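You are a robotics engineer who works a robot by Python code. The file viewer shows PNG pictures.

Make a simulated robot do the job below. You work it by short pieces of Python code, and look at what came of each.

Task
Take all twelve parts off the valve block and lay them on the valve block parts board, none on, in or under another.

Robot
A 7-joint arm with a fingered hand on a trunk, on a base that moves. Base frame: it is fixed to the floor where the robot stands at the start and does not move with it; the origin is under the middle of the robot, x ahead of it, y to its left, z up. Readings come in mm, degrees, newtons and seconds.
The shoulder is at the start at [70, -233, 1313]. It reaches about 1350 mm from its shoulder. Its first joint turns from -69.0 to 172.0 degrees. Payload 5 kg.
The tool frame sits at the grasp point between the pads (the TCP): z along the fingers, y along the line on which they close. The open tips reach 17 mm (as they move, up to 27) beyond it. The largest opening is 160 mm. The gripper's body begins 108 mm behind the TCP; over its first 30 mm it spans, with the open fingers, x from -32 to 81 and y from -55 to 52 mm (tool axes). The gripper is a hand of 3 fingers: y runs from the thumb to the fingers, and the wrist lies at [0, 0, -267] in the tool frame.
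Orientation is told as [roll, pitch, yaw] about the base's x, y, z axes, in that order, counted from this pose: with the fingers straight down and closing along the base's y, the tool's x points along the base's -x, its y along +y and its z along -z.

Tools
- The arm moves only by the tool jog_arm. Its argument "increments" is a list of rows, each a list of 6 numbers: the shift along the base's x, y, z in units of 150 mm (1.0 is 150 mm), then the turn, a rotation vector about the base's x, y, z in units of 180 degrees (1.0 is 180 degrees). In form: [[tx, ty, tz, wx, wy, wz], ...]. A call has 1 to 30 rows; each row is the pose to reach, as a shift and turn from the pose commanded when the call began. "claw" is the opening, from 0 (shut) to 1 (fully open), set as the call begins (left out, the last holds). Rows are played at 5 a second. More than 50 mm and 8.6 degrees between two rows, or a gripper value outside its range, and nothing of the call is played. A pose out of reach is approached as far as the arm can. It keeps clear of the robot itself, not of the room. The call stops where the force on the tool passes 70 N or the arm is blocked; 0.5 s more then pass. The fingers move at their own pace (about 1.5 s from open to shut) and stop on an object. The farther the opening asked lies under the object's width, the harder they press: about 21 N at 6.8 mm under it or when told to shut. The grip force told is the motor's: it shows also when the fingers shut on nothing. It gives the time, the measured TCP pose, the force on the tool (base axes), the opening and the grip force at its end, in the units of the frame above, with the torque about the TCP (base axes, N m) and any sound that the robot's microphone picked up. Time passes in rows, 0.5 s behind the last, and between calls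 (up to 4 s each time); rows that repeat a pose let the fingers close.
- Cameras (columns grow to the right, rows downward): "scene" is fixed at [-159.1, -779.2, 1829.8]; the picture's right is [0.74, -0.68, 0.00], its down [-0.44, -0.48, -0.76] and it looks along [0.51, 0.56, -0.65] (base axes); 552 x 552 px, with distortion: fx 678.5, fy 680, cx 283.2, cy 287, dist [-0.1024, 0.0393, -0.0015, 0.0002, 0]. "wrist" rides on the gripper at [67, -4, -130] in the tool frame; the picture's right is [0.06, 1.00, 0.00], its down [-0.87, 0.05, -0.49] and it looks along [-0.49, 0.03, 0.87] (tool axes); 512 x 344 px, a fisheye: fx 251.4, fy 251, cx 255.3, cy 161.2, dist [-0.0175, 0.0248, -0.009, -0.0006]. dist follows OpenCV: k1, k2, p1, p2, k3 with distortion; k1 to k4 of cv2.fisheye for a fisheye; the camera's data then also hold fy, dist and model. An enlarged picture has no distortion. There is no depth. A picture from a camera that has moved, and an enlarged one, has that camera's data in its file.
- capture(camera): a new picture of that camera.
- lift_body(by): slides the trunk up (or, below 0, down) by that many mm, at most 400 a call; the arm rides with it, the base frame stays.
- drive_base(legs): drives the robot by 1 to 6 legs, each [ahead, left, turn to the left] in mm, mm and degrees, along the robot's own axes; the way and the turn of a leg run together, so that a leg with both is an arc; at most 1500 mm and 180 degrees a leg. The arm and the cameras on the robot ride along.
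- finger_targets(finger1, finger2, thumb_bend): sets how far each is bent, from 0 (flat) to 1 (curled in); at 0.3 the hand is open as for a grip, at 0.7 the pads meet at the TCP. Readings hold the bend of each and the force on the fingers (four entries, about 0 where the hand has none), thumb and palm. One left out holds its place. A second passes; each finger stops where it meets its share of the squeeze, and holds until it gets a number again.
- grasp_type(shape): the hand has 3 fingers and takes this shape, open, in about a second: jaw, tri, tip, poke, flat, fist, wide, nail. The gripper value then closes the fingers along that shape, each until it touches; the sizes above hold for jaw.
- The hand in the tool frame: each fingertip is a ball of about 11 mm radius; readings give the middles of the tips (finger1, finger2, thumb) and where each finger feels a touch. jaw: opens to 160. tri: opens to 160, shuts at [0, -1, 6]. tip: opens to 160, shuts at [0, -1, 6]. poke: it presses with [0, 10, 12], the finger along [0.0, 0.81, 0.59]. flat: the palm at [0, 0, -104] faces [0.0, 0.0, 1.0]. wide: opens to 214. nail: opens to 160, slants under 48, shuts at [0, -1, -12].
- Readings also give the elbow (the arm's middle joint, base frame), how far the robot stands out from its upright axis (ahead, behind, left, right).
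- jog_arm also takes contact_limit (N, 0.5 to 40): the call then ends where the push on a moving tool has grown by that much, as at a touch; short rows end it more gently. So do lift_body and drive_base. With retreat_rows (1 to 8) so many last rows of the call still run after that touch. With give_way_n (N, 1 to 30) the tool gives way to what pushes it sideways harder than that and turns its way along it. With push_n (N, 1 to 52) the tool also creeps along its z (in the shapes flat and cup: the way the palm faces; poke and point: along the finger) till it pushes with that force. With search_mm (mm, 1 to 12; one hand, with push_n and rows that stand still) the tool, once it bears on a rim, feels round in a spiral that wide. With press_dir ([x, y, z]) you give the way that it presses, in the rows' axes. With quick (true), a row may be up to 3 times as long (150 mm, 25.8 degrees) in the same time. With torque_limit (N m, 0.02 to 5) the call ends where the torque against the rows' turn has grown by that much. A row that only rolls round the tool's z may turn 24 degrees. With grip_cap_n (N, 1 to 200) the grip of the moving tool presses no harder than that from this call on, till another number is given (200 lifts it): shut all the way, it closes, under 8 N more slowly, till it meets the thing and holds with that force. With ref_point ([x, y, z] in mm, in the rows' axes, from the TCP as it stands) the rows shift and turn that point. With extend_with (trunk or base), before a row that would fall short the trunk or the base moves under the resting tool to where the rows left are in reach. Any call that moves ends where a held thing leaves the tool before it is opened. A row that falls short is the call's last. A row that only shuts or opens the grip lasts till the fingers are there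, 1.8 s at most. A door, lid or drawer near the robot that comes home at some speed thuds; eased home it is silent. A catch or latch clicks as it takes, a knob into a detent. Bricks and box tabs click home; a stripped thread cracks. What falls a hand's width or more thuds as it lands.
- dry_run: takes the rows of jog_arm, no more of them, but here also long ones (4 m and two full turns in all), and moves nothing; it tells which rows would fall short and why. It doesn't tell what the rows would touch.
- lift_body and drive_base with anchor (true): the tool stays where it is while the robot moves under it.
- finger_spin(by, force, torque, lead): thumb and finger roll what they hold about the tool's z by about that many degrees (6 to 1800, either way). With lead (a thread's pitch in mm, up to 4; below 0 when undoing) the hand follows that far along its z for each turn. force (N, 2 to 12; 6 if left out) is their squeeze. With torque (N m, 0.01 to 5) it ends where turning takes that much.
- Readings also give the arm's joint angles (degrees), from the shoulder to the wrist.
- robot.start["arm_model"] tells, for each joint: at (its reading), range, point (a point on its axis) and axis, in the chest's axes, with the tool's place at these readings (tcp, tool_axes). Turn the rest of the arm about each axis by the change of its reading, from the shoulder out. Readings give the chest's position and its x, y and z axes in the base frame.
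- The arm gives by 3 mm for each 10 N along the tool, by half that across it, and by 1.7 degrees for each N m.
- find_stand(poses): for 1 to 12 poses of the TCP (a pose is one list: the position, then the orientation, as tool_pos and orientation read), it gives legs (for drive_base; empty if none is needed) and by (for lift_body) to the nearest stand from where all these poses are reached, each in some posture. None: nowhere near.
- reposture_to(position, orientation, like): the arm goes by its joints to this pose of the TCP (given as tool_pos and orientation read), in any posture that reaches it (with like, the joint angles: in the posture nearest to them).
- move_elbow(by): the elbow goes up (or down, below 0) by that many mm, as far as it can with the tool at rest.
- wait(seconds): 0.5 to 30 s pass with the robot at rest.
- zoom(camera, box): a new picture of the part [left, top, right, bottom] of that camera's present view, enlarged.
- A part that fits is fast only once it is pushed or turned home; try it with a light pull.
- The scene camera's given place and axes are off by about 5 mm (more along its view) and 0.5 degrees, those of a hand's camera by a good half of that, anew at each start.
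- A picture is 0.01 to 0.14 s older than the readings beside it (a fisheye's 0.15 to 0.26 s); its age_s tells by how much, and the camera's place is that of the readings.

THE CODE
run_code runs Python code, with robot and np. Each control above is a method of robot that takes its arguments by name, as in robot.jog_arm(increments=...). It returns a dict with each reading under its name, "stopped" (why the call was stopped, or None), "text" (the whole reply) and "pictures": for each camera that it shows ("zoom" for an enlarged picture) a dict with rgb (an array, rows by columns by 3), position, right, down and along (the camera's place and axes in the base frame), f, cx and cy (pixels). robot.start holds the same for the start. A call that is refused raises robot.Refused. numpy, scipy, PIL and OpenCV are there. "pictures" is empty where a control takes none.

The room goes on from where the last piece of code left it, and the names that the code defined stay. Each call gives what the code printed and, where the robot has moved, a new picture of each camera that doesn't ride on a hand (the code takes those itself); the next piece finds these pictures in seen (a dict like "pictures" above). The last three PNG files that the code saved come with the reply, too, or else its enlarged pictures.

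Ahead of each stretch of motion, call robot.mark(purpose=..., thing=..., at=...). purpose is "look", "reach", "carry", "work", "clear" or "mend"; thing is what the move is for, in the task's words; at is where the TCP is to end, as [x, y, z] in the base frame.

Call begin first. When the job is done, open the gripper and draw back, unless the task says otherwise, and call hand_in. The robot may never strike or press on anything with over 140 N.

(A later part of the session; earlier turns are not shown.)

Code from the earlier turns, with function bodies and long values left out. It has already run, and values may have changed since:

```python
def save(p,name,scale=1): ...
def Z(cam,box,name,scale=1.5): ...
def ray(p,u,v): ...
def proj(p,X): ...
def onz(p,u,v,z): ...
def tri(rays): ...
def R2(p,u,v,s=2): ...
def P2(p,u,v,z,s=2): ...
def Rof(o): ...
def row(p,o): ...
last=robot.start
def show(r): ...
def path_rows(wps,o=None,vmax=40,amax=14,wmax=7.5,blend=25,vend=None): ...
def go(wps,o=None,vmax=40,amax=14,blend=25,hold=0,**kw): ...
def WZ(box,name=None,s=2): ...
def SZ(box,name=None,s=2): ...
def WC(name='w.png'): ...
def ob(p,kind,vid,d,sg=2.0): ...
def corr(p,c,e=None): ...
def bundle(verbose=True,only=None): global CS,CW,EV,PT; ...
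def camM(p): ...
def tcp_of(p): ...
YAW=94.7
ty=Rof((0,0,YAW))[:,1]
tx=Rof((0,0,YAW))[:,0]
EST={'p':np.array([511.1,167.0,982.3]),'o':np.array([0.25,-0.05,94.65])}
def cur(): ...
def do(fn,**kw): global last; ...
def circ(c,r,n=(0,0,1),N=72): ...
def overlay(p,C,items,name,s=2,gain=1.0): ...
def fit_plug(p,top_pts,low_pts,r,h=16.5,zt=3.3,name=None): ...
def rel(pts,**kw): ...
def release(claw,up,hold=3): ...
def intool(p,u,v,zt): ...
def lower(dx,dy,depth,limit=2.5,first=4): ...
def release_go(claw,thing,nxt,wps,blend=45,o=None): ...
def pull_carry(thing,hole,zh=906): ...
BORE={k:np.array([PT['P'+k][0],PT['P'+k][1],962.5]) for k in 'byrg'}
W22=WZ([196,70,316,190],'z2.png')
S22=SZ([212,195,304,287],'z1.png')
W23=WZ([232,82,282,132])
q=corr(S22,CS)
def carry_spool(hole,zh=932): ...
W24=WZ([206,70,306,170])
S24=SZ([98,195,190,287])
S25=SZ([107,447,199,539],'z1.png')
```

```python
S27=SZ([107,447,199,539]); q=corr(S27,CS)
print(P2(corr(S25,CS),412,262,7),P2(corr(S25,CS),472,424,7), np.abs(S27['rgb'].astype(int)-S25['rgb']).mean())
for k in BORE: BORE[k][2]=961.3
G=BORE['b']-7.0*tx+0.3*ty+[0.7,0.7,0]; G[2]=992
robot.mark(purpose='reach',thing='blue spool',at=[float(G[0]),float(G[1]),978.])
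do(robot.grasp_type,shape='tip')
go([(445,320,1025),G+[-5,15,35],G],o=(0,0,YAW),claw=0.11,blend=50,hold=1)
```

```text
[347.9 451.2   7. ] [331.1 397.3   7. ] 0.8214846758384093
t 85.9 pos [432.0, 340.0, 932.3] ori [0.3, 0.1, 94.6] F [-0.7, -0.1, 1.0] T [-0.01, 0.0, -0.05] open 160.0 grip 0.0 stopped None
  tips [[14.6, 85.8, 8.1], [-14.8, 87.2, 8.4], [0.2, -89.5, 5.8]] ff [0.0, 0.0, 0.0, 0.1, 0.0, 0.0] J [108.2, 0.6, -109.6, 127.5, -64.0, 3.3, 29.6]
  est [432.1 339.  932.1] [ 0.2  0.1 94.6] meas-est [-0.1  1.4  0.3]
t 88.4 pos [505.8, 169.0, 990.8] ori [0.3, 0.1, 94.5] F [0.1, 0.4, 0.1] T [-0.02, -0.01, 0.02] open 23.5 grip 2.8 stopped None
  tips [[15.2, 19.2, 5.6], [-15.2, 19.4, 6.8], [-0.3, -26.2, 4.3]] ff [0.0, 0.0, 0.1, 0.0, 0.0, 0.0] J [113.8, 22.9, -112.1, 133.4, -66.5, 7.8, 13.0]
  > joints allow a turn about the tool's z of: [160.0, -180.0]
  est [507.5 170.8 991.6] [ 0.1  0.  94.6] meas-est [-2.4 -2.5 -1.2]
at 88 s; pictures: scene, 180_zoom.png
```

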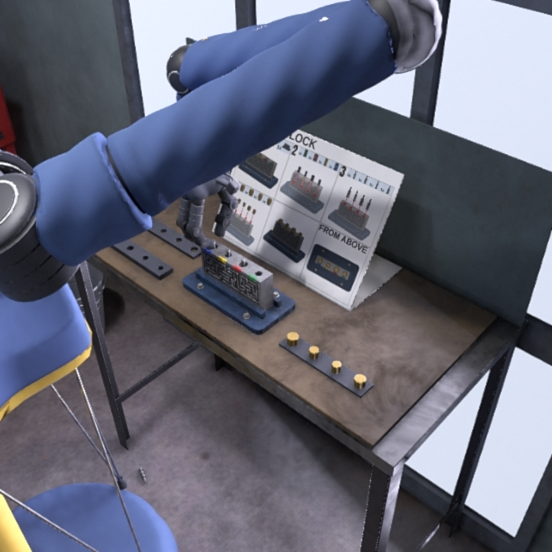

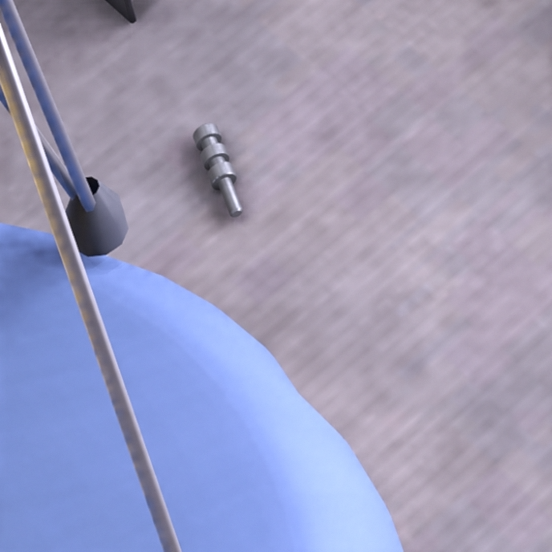

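```python
W28=WZ([196,70,316,190],'z2.png'); print(tcp_of(W28))
S28=SZ([170,195,262,287],'z1.png')
print(robot.dry_run(increments=[[0,0,0,0,0,0]])['text'])
```

```text
(array([508.1, 168.2, 991.3]), array([ 0.3,  0.1, 94.5]))
every row is in reach
fingertips at the last pose, as now bent (base frame): [[490.0, 154.0, 986.0], [488.0, 184.0, 986.0], [534.0, 173.0, 987.0]]
at 88 s; pictures: scene, z2.png, z1.png
```

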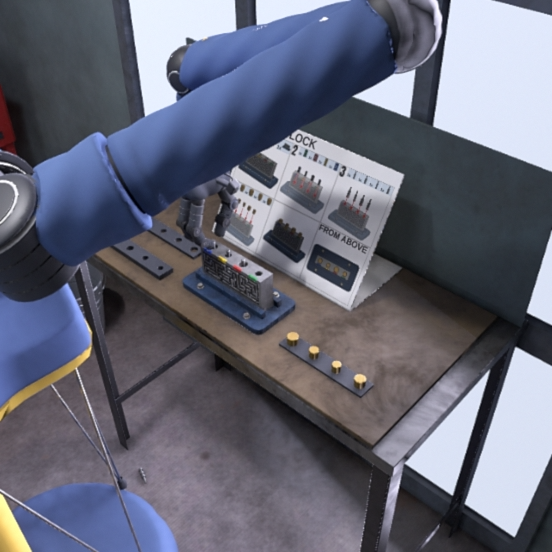

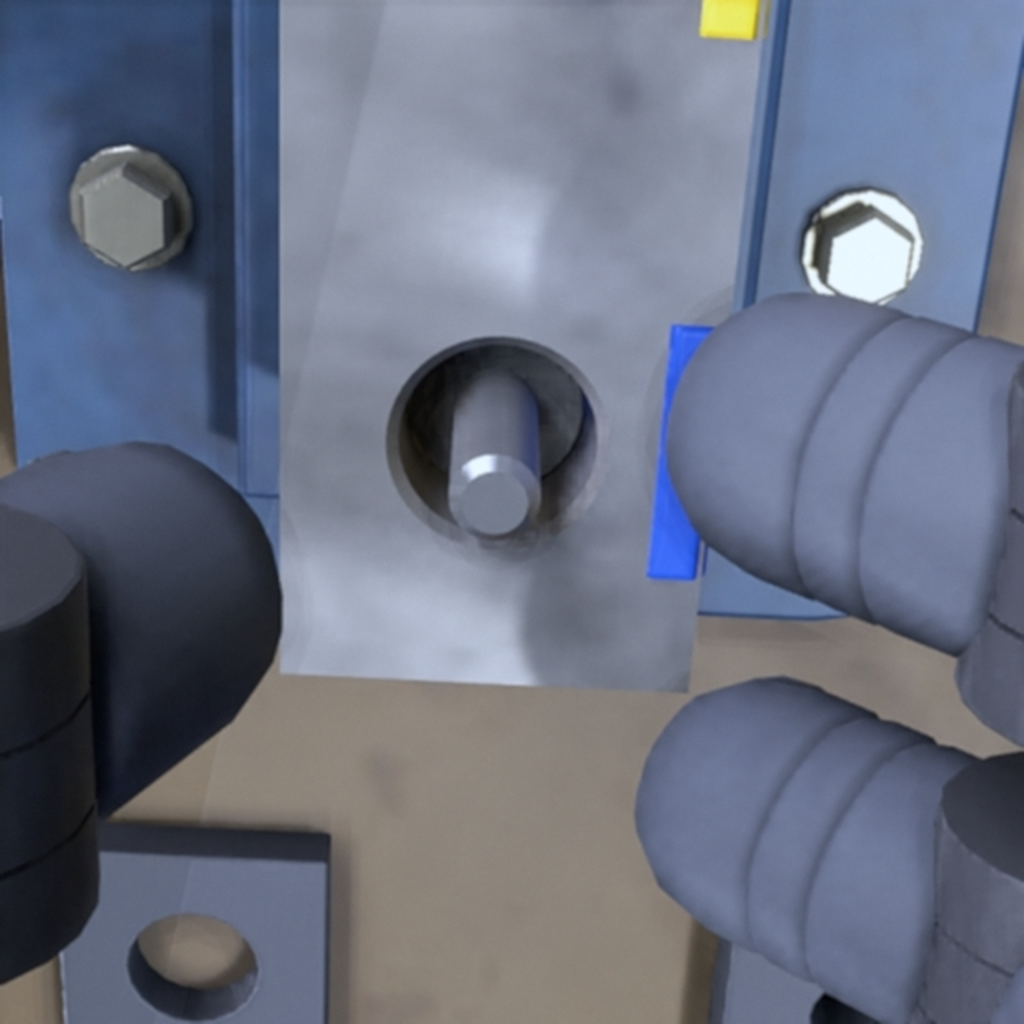

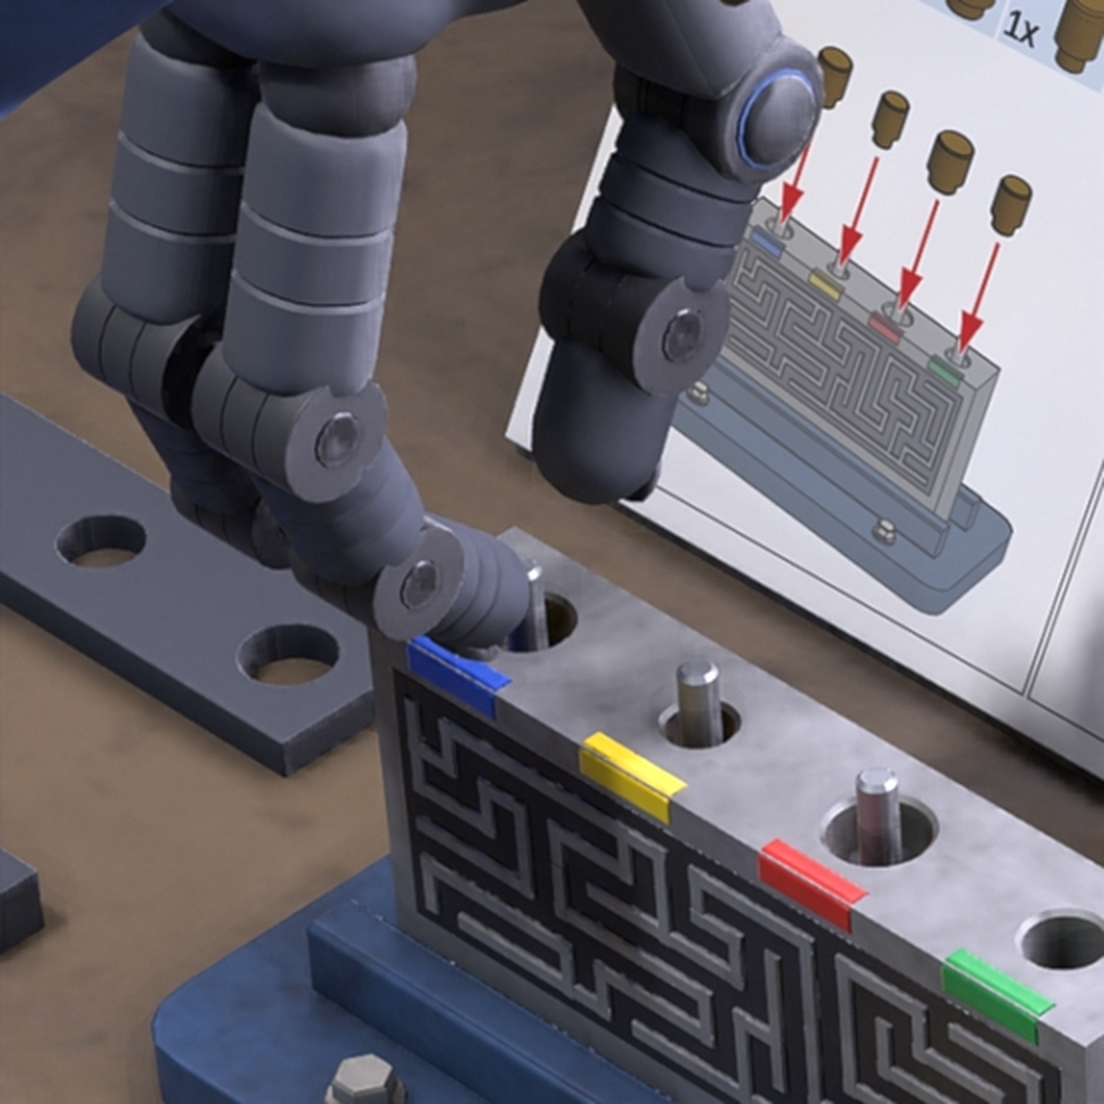

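```python
e=intool(W28,494,497,18.3); print('stem',e)
f1=intool(W28,814,440,5.8); th=intool(W28,117,607,4.5); print(f1,th,intool(W28,770,812,6))
xm=th[0]+(f1[0]-th[0])*0.525
sh=(e[0]-xm)*tx+(e[1]-0.0)*ty; print(xm,sh)
lower(sh[0],sh[1],16,limit=2.0,first=3)
W29=WZ([196,70,316,190],'z2.png'); print(tcp_of(W29))
```

```text
stem [ 3.  -1.1 18.3]
[13.7 21.4  5.8] [ -2.  -28.7   4.5] [-17.3  22.2   6. ]
6.282511133548301 [ 0.8  3.4 -0. ]
t 89.9 pos [508.0, 173.6, 980.2] ori [0.3, 0.2, 94.5] F [0.2, 0.2, 0.0] T [-0.04, 0.01, -0.02] open 17.6 grip 0.0 stopped stopped in row 5: the force on the tool changed by as much as was asked; the commanded pose now lies on the row's line, as far along as the tool got
  tips [[15.2, 19.2, 5.6], [-15.2, 19.4, 6.8], [0.1, -20.0, 6.1]] ff [0.5, 0.2, 0.0, 0.0, 0.0, 0.0] J [113.1, 22.0, -112.9, 132.7, -65.9, 6.9, 13.0]
  > touch: [[13.2, 17.2, 18.8], -, -]
  > joints allow a turn about the tool's z of: [160.0, -180.0]
  > stopped in row 5: the force on the tool changed by as much as was asked; the commanded pose now lies on the row's line, as far along as the tool got
  est [508.  173.6 980.2] [ 0.3  0.2 94.5] meas-est [-0.2 -0.5  4.6]
(array([510.8, 174.3, 979.9]), array([ 0.2,  0.2, 94.5]))
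at 90 s; pictures: scene, z2.png
```

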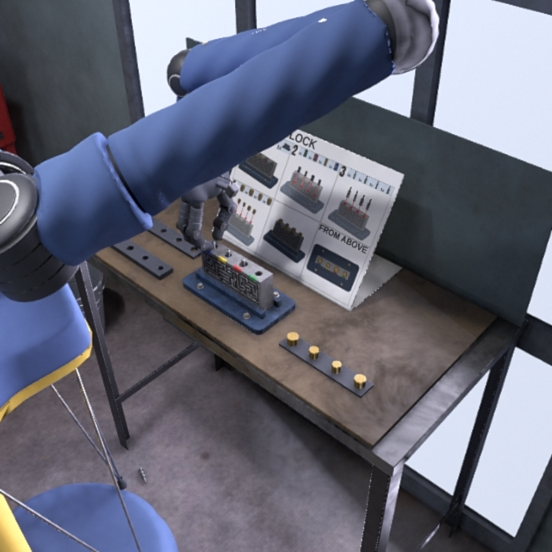

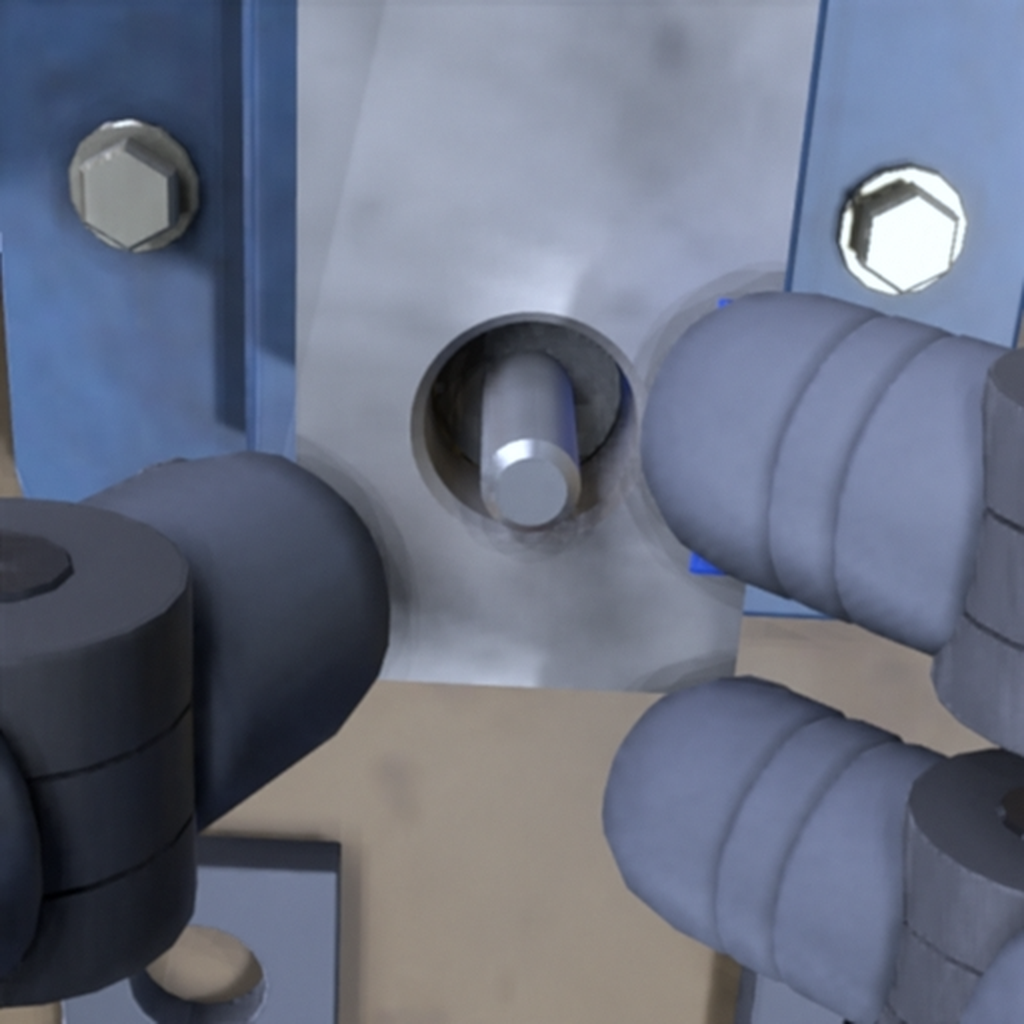

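```python
e=intool(W29,530,484,7.5); f1=intool(W29,789,440,5.6); th=intool(W29,222,617,6.0); print(e,f1,th)
xm=th[0]+(f1[0]-th[0])*0.525
sh=(e[0]-xm)*tx+(e[1]-0.3)*ty; print(xm,sh)
EST['p']=np.array([508.8,174.0,980.0])
rel([sh,sh])
do(robot.jog_arm,increments=[[0]*6]*8,claw=0.0,grip_cap_n=10,push_n=1.5)
W30=WZ([216,90,296,170],'z1.png')
```

```text
[8.5 1.4 7.5] [13.7 19.6  5.6] [ -3.  -21.1   6. ]
5.772161434746275 [-0.9 -2.8  0. ]
t 90.5 pos [507.8, 170.6, 981.7] ori [0.3, 0.1, 94.6] F [0.9, -0.3, 0.3] T [0.03, 0.0, 0.01] open 17.7 grip 0.1 stopped None
  tips [[15.1, 20.2, 6.5], [-15.2, 19.4, 6.8], [0.1, -20.0, 6.1]] ff [0.3, 0.2, 0.0, 0.0, 0.0, 0.1] J [113.1, 22.4, -113.0, 133.0, -65.9, 6.7, 12.9]
  > joints allow a turn about the tool's z of: [160.0, -180.0]
  est [507.9 171.  980.5] [ 0.3  0.2 94.5] meas-est [-0.1 -0.6  1.7]
t 92.3 pos [509.7, 170.2, 980.0] ori [0.1, 0.2, 94.5] F [3.0, -0.2, -1.1] T [0.01, -0.09, -0.03] open 1.5 grip 6.7 stopped stopped in row 2: the held thing left the tool; the commanded pose is now the measured one
  tips [[15.0, 10.6, 5.8], [-15.0, 5.9, 5.4], [-0.3, -13.7, 5.1]] ff [3.3, 0.1, 0.1, 0.0, 6.3, 0.0] J [113.2, 22.3, -113.0, 132.9, -66.0, 6.6, 12.8]
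  > mean force: [2.97, 0.73, 1.8]
  > touch: [[9.6, 3.6, 7.0], -, [1.1, -16.3, 19.0]]
  > joints allow a turn about the tool's z of: [160.0, -180.0]
  > stopped in row 2: the held thing left the tool; the commanded pose is now the measured one
  est [509.7 170.2 980. ] [ 0.1  0.2 94.5] meas-est [ 1.8 -0.8 -0.5]
at 92 s; pictures: scene, z1.png
```

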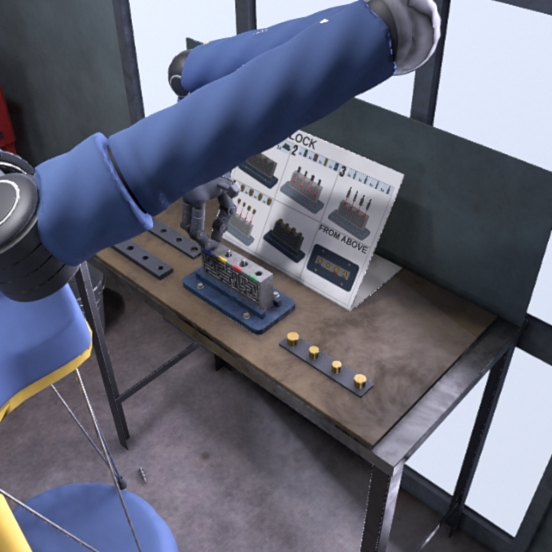

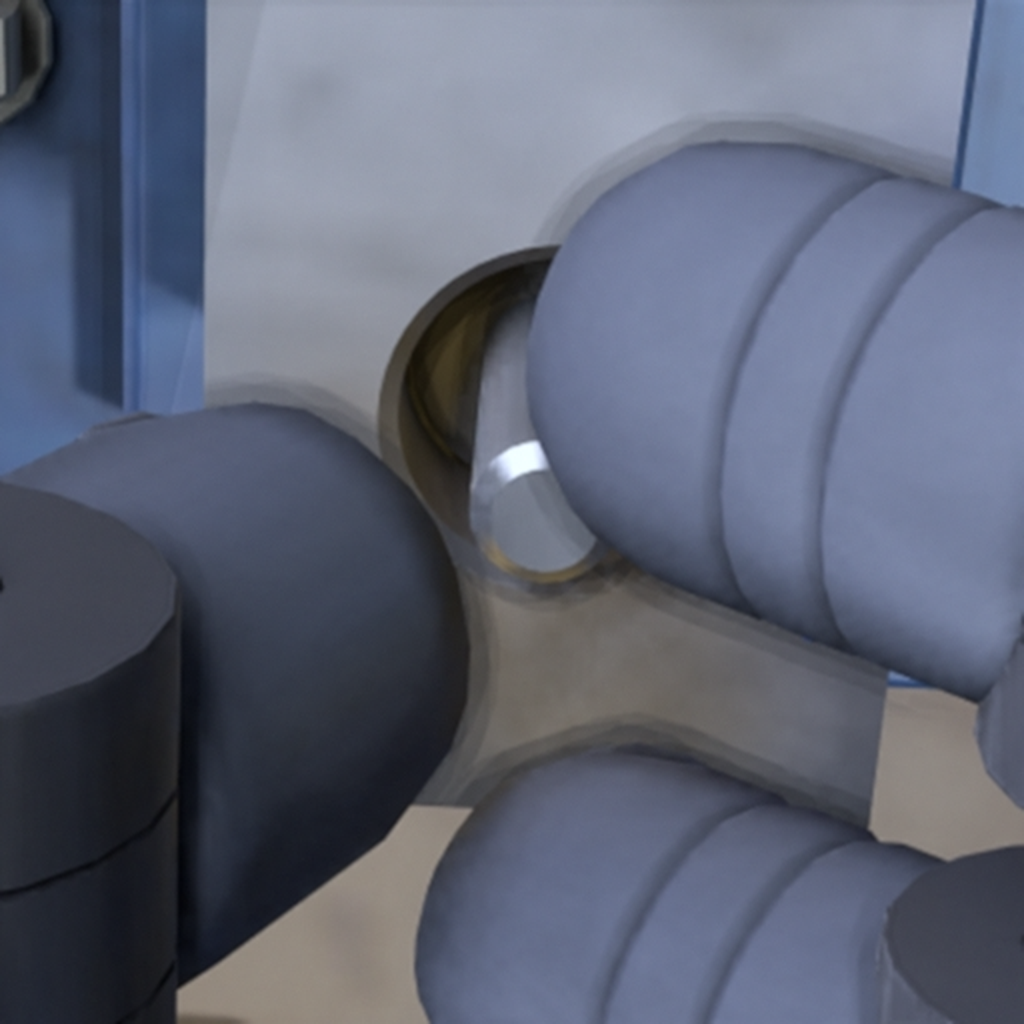

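```python
EST['p']=np.array([508.3,170.6,980.3])
rel([(0,0,0.7)]*5,claw=0.0,grip_cap_n=10)
W31=WZ([216,90,296,170],'z1.png')
```

```text
t 93.5 pos [510.2, 170.7, 983.1] ori [0.2, 0.3, 94.5] F [-0.2, -0.6, 3.6] T [-0.06, 0.0, 0.02] open 0.1 grip 5.2 stopped None
  tips [[14.1, 7.5, 4.2], [-15.1, 7.2, 5.2], [0.2, -8.1, 3.3]] ff [3.2, 0.0, 0.0, 0.1, 2.8, 0.0] J [113.3, 22.4, -112.8, 132.8, -66.1, 7.1, 12.7]
  > mean force: [0.27, -1.25, 2.33]
  > touch: [[9.5, 4.1, 9.8], -, [2.0, -1.0, 9.4]]
  > joints allow a turn about the tool's z of: [160.0, -180.0]
  est [508.3 170.6 981. ] [ 0.1  0.2 94.5] meas-est [1.9 0.1 2.1]
at 94 s; pictures: scene, z1.png
```

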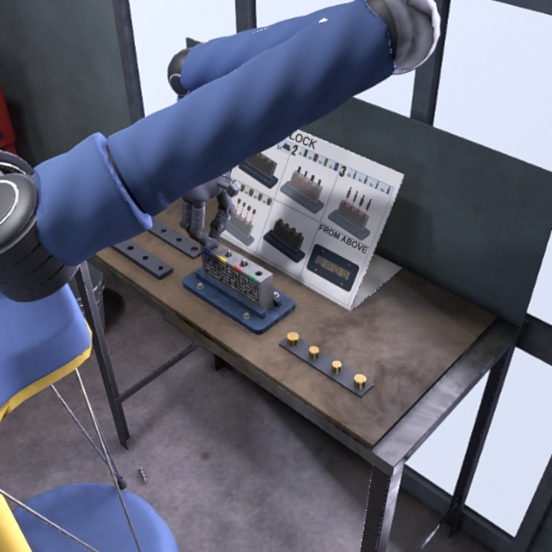

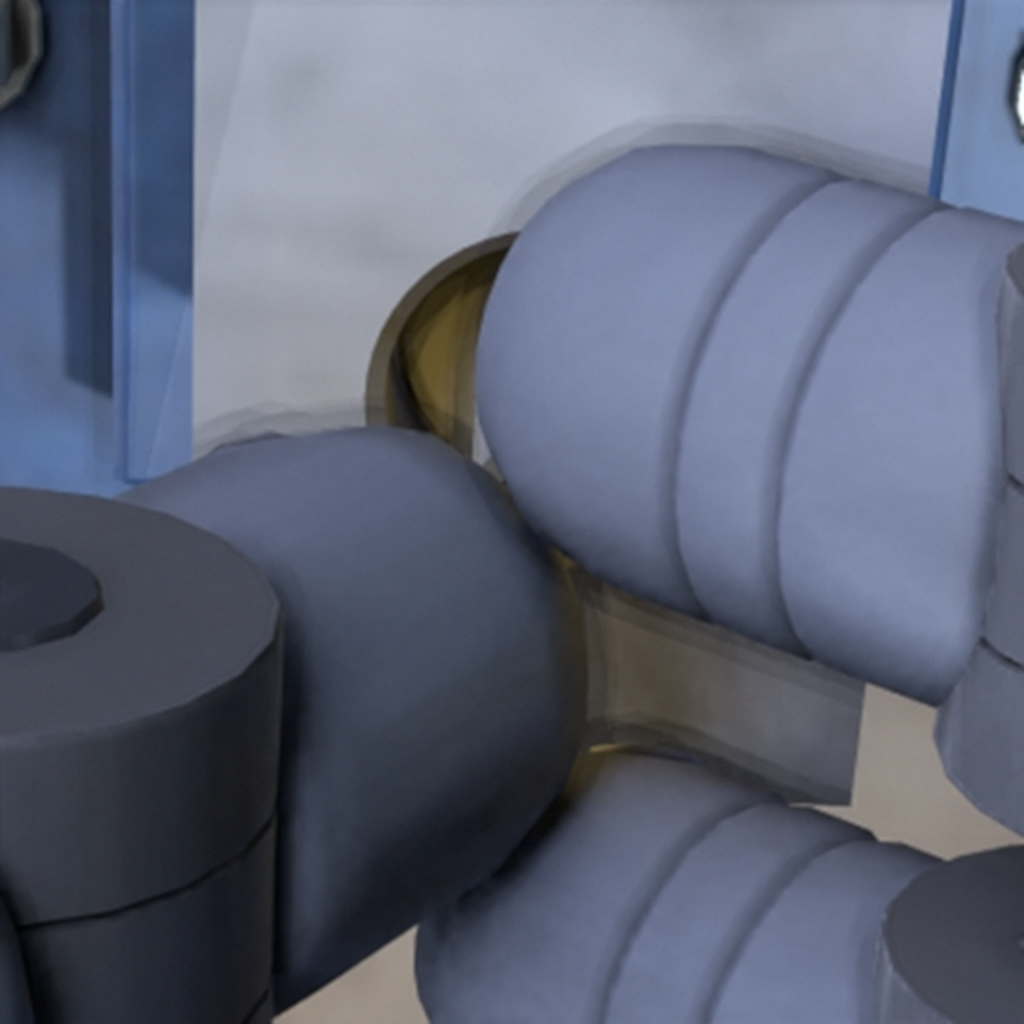

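```python
robot.mark(purpose='mend',thing='blue spool',at=[509,171,962])
EST['p']=np.array([508.8,170.6,981.3])
rel([(0,0,2),(0,0,8),(0,0,16),(0,0,22)],claw=0.2)
do(robot.grasp_type,shape='nail')
ON=(3,0,YAW)
G=np.array([508.6,170.8,977])
rows=path_rows([G],o=ON,vmax=3,amax=3)
print(len(rows))
rows=[[0,0,0,0,0,0]]*3+rows+[rows[-1]]*2
do(robot.jog_arm,increments=rows,claw=0.11,grip_cap_n=200)
```

```text
t 94.6 pos [509.4, 170.6, 1002.8] ori [0.1, 0.2, 94.4] F [0.3, 0.9, 0.0] T [0.0, 0.01, -0.01] open 32.0 grip 0.0 stopped None
  tips [[14.6, 25.6, 6.5], [-15.1, 26.2, 6.1], [-0.2, -28.1, 5.3]] ff [0.1, 0.1, 0.0, 0.0, 0.1, 0.0] J [114.8, 22.9, -111.4, 133.2, -66.7, 9.2, 13.0]
  > joints allow a turn about the tool's z of: [160.0, -180.0]
  est [ 509.   170.6 1003.1] [ 0.1  0.2 94.5] meas-est [ 0.6  0.  -0.5]
t 95.5 pos [509.4, 170.6, 1002.4] ori [0.2, 0.2, 94.5] F [-0.1, 0.3, 0.2] T [0.02, 0.04, -0.01] open 159.2 grip 0.0 stopped None
  tips [[14.6, 89.8, 7.1], [-14.7, 90.4, 6.4], [-0.3, -89.9, 6.0]] ff [0.0, 0.0, 0.0, 0.0, 0.1, 0.0] J [114.8, 22.9, -111.5, 133.2, -66.7, 9.2, 13.0]
  est [ 509.1  170.6 1002.9] [ 0.1  0.2 94.5] meas-est [ 0.4  0.  -0.8]
9
t 101.1 pos [508.0, 170.8, 979.5] ori [2.7, -0.2, 94.6] F [0.4, 0.3, -0.4] T [0.03, -0.01, 0.0] open 17.1 grip 0.0 stopped None
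  tips [[14.9, 18.7, -12.2], [-15.1, 19.2, -12.0], [0.3, -20.8, -12.9]] ff [0.0, 0.0, 0.0, 0.1, 0.1, 0.0] J [112.2, 23.0, -112.5, 131.6, -66.1, 9.1, 11.1]
  > mean force: [0.25, 0.0, -0.4]
  > joints allow a turn about the tool's z of: [160.0, -180.0]
  est [508.4 170.8 977.8] [ 2.9 -0.1 94.7] meas-est [-0.6  0.   2.5]
at 101 s; pictures: scene
```

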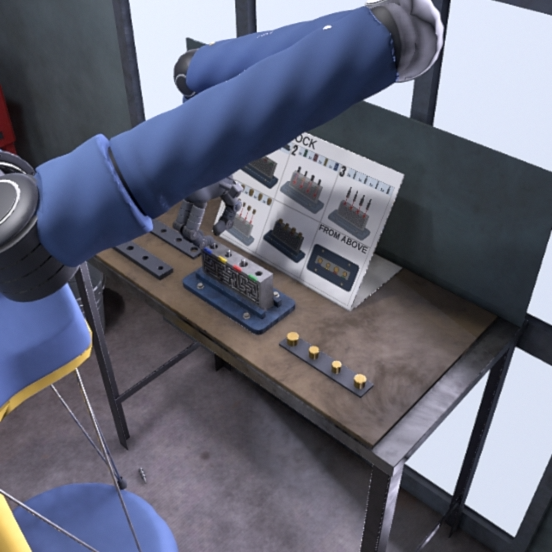

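```python
W32=WZ([196,80,316,200],'z2.png'); print(tcp_of(W32))
print(robot.dry_run(increments=[[0,0,0,0,0,0]])['text'])
```

```text
(array([508.1, 172.2, 980.8]), array([ 2.7, -0.3, 94.5]))
every row is in reach
fingertips at the last pose, as now bent (base frame): [[491.0, 155.0, 991.0], [489.0, 185.0, 991.0], [530.0, 173.0, 990.0]]
at 101 s; pictures: scene, z2.png
```

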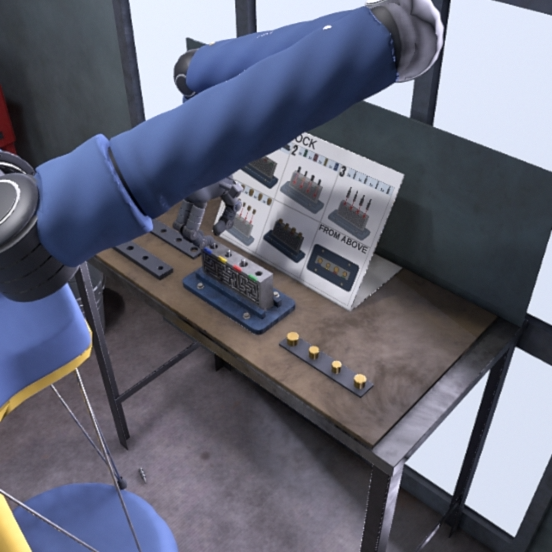

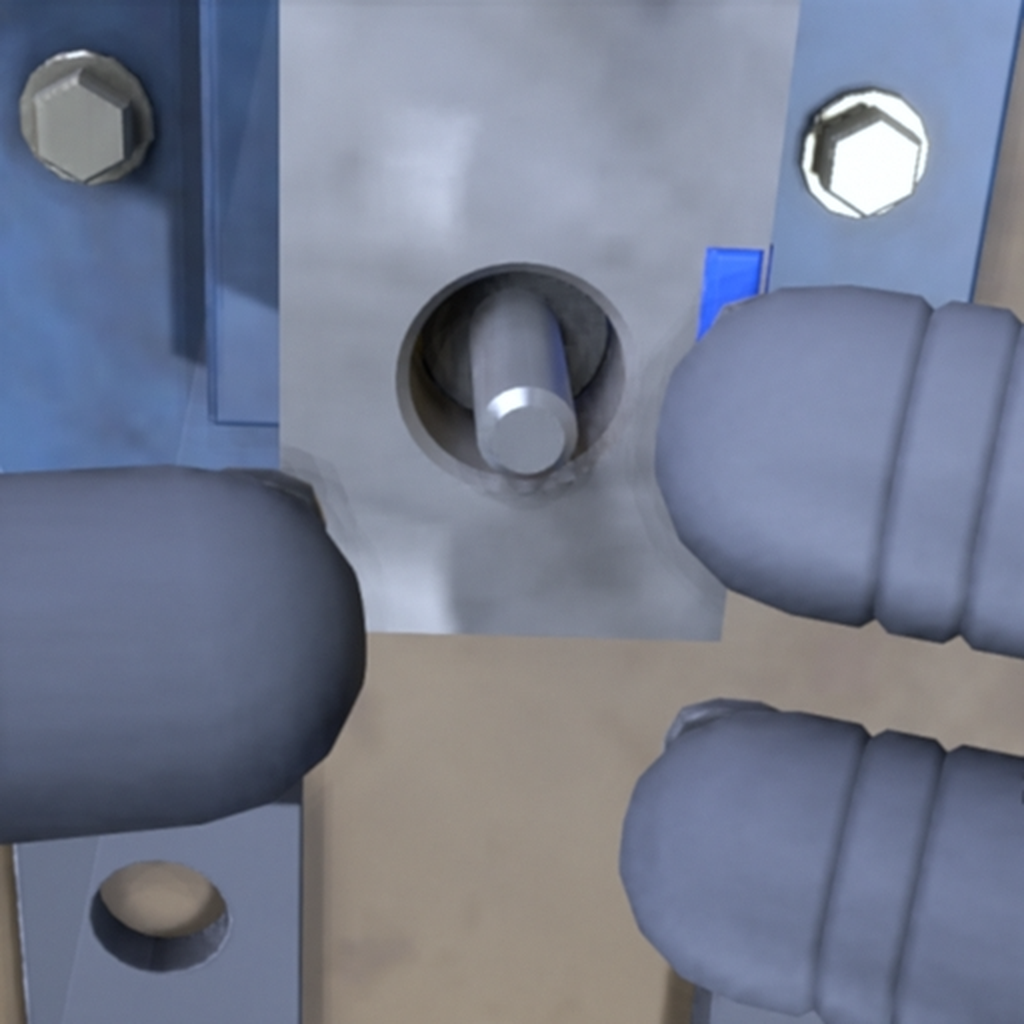

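```python
PIN=np.array([6.0,0.3,-12.0])
def stem_shift(p,u,v,ztop=973.3):
    tp,to=tcp_of(p); zc=0.5*(tp[2]+last['tool_pos'][2])
    X=P2(corr(p,CW),u,v,ztop+tp[2]-zc); d=X-(tp+Rof(to)@PIN); print('stem',X,'shift',d); return d
d=stem_shift(W32,527,432)
lower(d[0],d[1],-d[2]+2.5,limit=2.0,first=3)
W33=WZ([216,100,296,180],'z1.png')
```

```text
stem [506.9 166.3 974. ] shift [ -1.9   0.1 -18.8]
t 103.0 pos [506.7, 172.1, 960.7] ori [3.1, 0.0, 94.6] F [0.8, 0.7, 1.5] T [0.01, -0.03, -0.04] open 17.1 grip 0.0 stopped stopped in row 7: the force on the tool changed by as much as was asked; the commanded pose now lies on the row's line, as far along as the tool got
  tips [[14.9, 18.7, -12.2], [-15.1, 19.2, -12.0], [0.3, -20.8, -12.9]] ff [0.0, 0.0, 0.1, 0.0, 1.5, 0.1] J [111.2, 22.2, -113.8, 131.0, -65.4, 7.8, 10.9]
  > touch: [-, -, [0.5, -17.5, -2.0]]
  > joints allow a turn about the tool's z of: [160.0, -180.0]
  > stopped in row 7: the force on the tool changed by as much as was asked; the commanded pose now lies on the row's line, as far along as the tool got
  est [506.7 172.1 960.7] [ 3.1  0.  94.6] meas-est [0.2 1.2 5.5]
at 103 s; pictures: scene, z1.png
```

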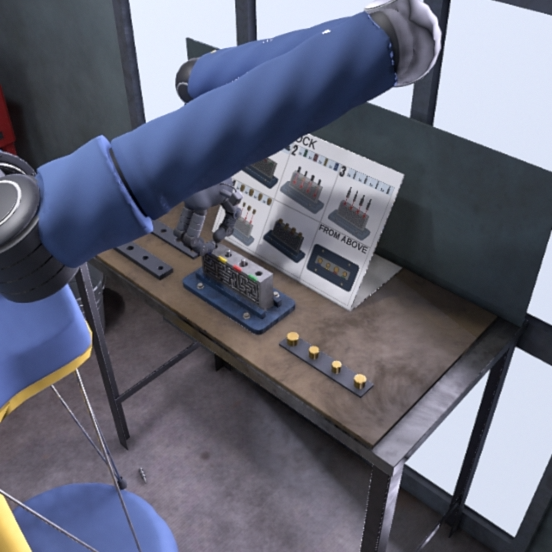

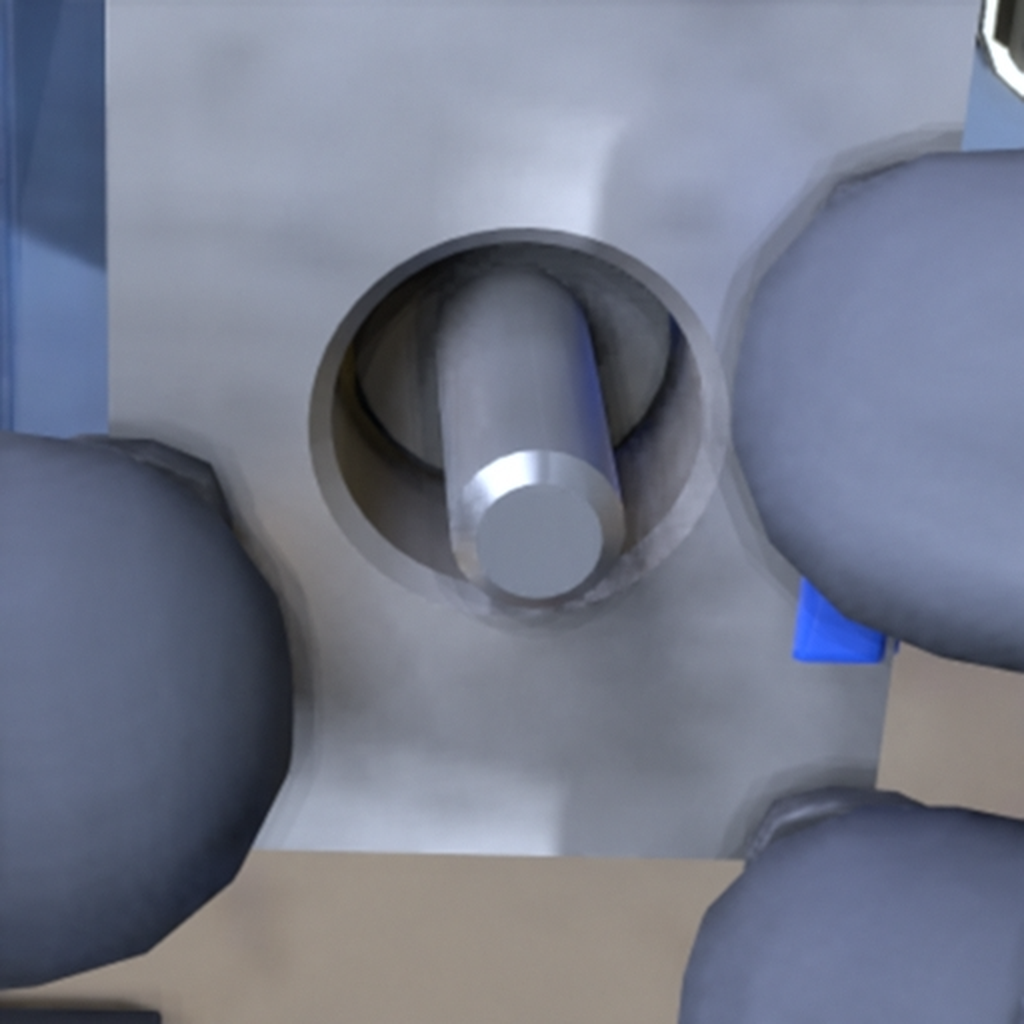

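```python
EST['p']=np.array([506.7,171.5,960.5])
r=do(robot.jog_arm,increments=[[0]*6]*4,claw=0.0,grip_cap_n=6,push_n=2)
W34=WZ([216,100,296,180],'z1.png')
```

```text
t 104.6 pos [506.6, 172.3, 960.5] ori [3.1, 0.0, 94.6] F [-1.3, 1.2, 2.7] T [-0.01, -0.02, 0.0] open 0.1 grip 6.3 stopped None
  tips [[14.9, 10.0, -10.9], [-15.1, 6.6, -13.0], [0.2, -12.4, -14.5]] ff [5.7, 0.0, 0.0, 0.0, 6.0, 0.0] J [111.1, 22.2, -113.8, 131.1, -65.4, 7.8, 11.0]
  > mean force: [-0.33, -0.18, 1.25]
  > touch: [[10.6, 2.8, -6.2], -, [5.9, -5.7, -4.0]]
  > joints allow a turn about the tool's z of: [160.0, -180.0]
  est [506.6 172.3 960.5] [ 3.1  0.  94.6] meas-est [-0.1  0.8  0. ]
at 105 s; pictures: scene, z1.png
```

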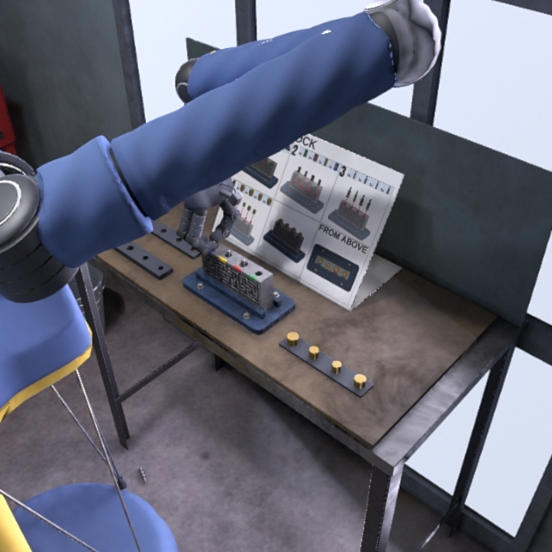

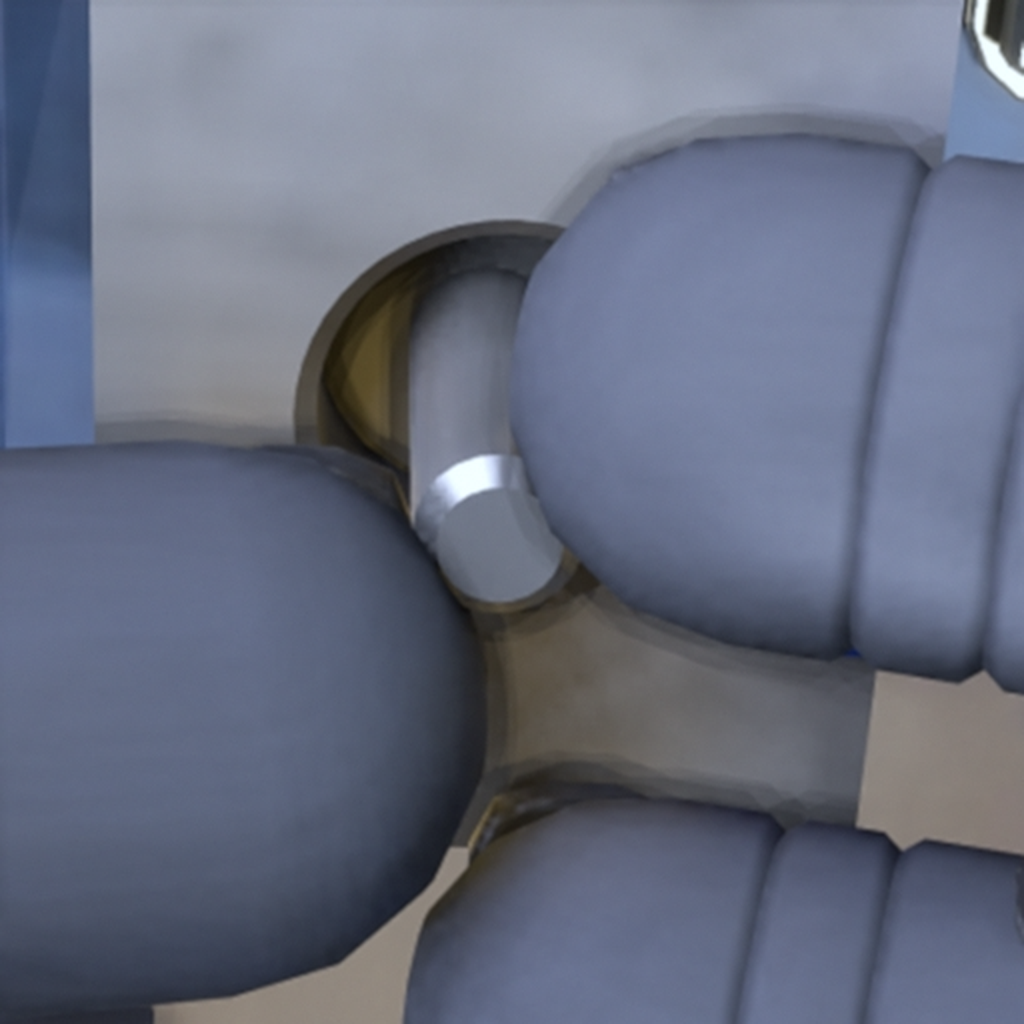

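```python
def holding(r,f=1.0): return r['finger forces'][0]>f and r['finger forces'][4]>f
def lift_rest(side):
    r=rel([(0,0,z) for z in (3,8,13,18,23,28,33,38,43,47,50)],contact_limit=8)
    if r['stopped'] or not holding(r): return r
    s=side*tx*22.5
    return rel([s*.15,s*.38,s*.6,s*.82+[0,0,-.5],s+[0,0,-1.5],s+[0,0,-4],s+[0,0,-6],s+[0,0,-8]],contact_limit=1.5)
robot.mark(purpose='carry',thing='blue spool',at=[508,149,1004])
lift_rest(+1)
W35=WZ([216,100,296,180],'z2.png'); S35=SZ([170,185,262,277],'z1.png')
```

```text
t 107.3 pos [508.0, 170.9, 1010.4] ori [3.1, 0.0, 94.6] F [-0.7, 0.7, -0.2] T [-0.01, -0.02, -0.01] open 0.1 grip 3.2 stopped None
  tips [[14.9, 10.0, -10.9], [-15.1, 6.6, -13.0], [0.2, -12.4, -14.5]] ff [3.4, 0.0, 0.0, 0.0, 3.5, 0.1] J [115.2, 23.3, -111.0, 131.8, -66.6, 13.2, 11.5]
  > touch: [[9.1, 1.7, -4.4], -, [5.8, -4.7, -5.0]]
  > joints allow a turn about the tool's z of: [160.0, -180.0]
  est [ 507.   171.9 1010.5] [ 3.1  0.  94.6] meas-est [ 1.4 -1.4 -0.1]
t 109.2 pos [508.8, 150.0, 1008.6] ori [3.1, 0.0, 94.6] F [-0.9, 0.4, -0.1] T [-0.01, -0.01, -0.02] open 0.1 grip 2.8 stopped stopped in row 7: the force on the tool changed by as much as was asked; the commanded pose now lies on the row's line, as far along as the tool got
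  tips [[14.1, 8.5, -10.7], [-13.9, 7.3, -11.7], [0.5, -12.9, -13.3]] ff [2.5, 0.2, 0.1, 0.1, 2.5, 0.0] J [115.1, 25.8, -111.7, 132.7, -67.1, 12.7, 9.7]
  > touch: [[9.6, 2.2, -8.5], -, [6.3, -5.4, -9.3]]
  > joints allow a turn about the tool's z of: [160.0, -180.0]
  > stopped in row 7: the force on the tool changed by as much as was asked; the commanded pose now lies on the row's line, as far along as the tool got
  est [ 508.8  150.  1008.6] [ 3.1  0.  94.6] meas-est [-0.1  0.5  6.1]
at 109 s; pictures: scene, z2.png, z1.png
```

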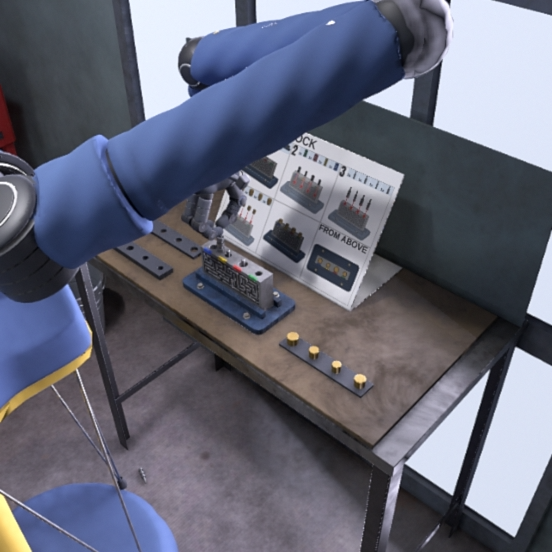

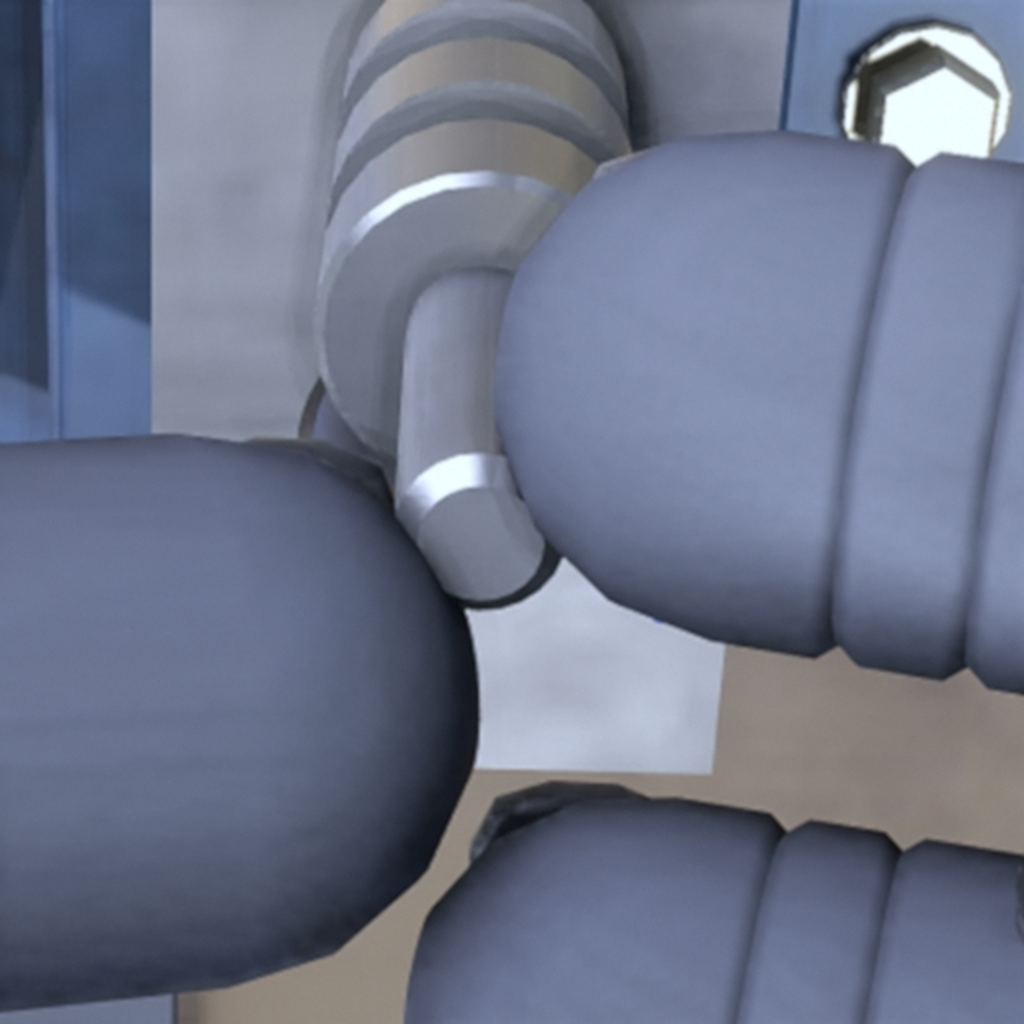

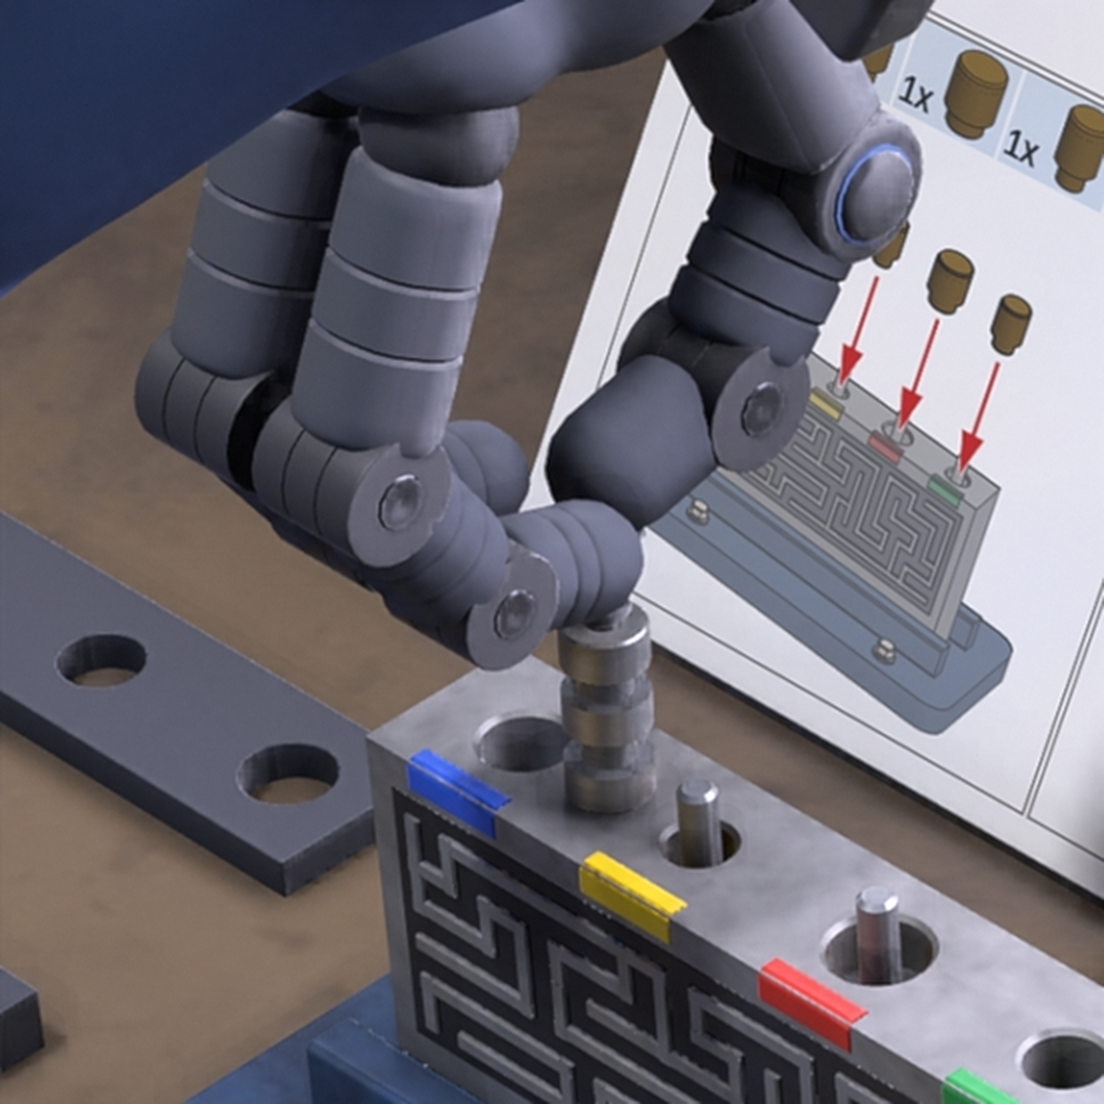

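```python
robot.mark(purpose='reach',thing='blue spool',at=[509,150,1000])
rel([(0,0,-z) for z in (1.5,3,4.5,6,7.5,9)],contact_limit=11)
W36=WZ([216,100,296,180],'z2.png'); S36=SZ([170,185,262,277],'z1.png')
```

```text
t 110.7 pos [508.7, 149.0, 1000.3] ori [3.2, 0.1, 94.6] F [0.3, 0.2, 0.9] T [0.0, 0.01, -0.03] open 0.1 grip 2.6 stopped None
  tips [[14.1, 8.5, -10.7], [-13.9, 7.3, -11.7], [0.5, -12.9, -13.3]] ff [3.1, 0.1, 0.1, 0.1, 2.7, 0.0] J [114.3, 25.8, -112.1, 132.6, -67.1, 11.8, 9.5]
  > touch: [[9.6, 1.9, -6.4], -, [6.9, -3.8, -6.8]]
  > joints allow a turn about the tool's z of: [160.0, -180.0]
  est [508.8 149.7 999.8] [ 3.1  0.  94.6] meas-est [-0.1 -1.   0.7]
at 111 s; pictures: scene, z2.png, z1.png
```

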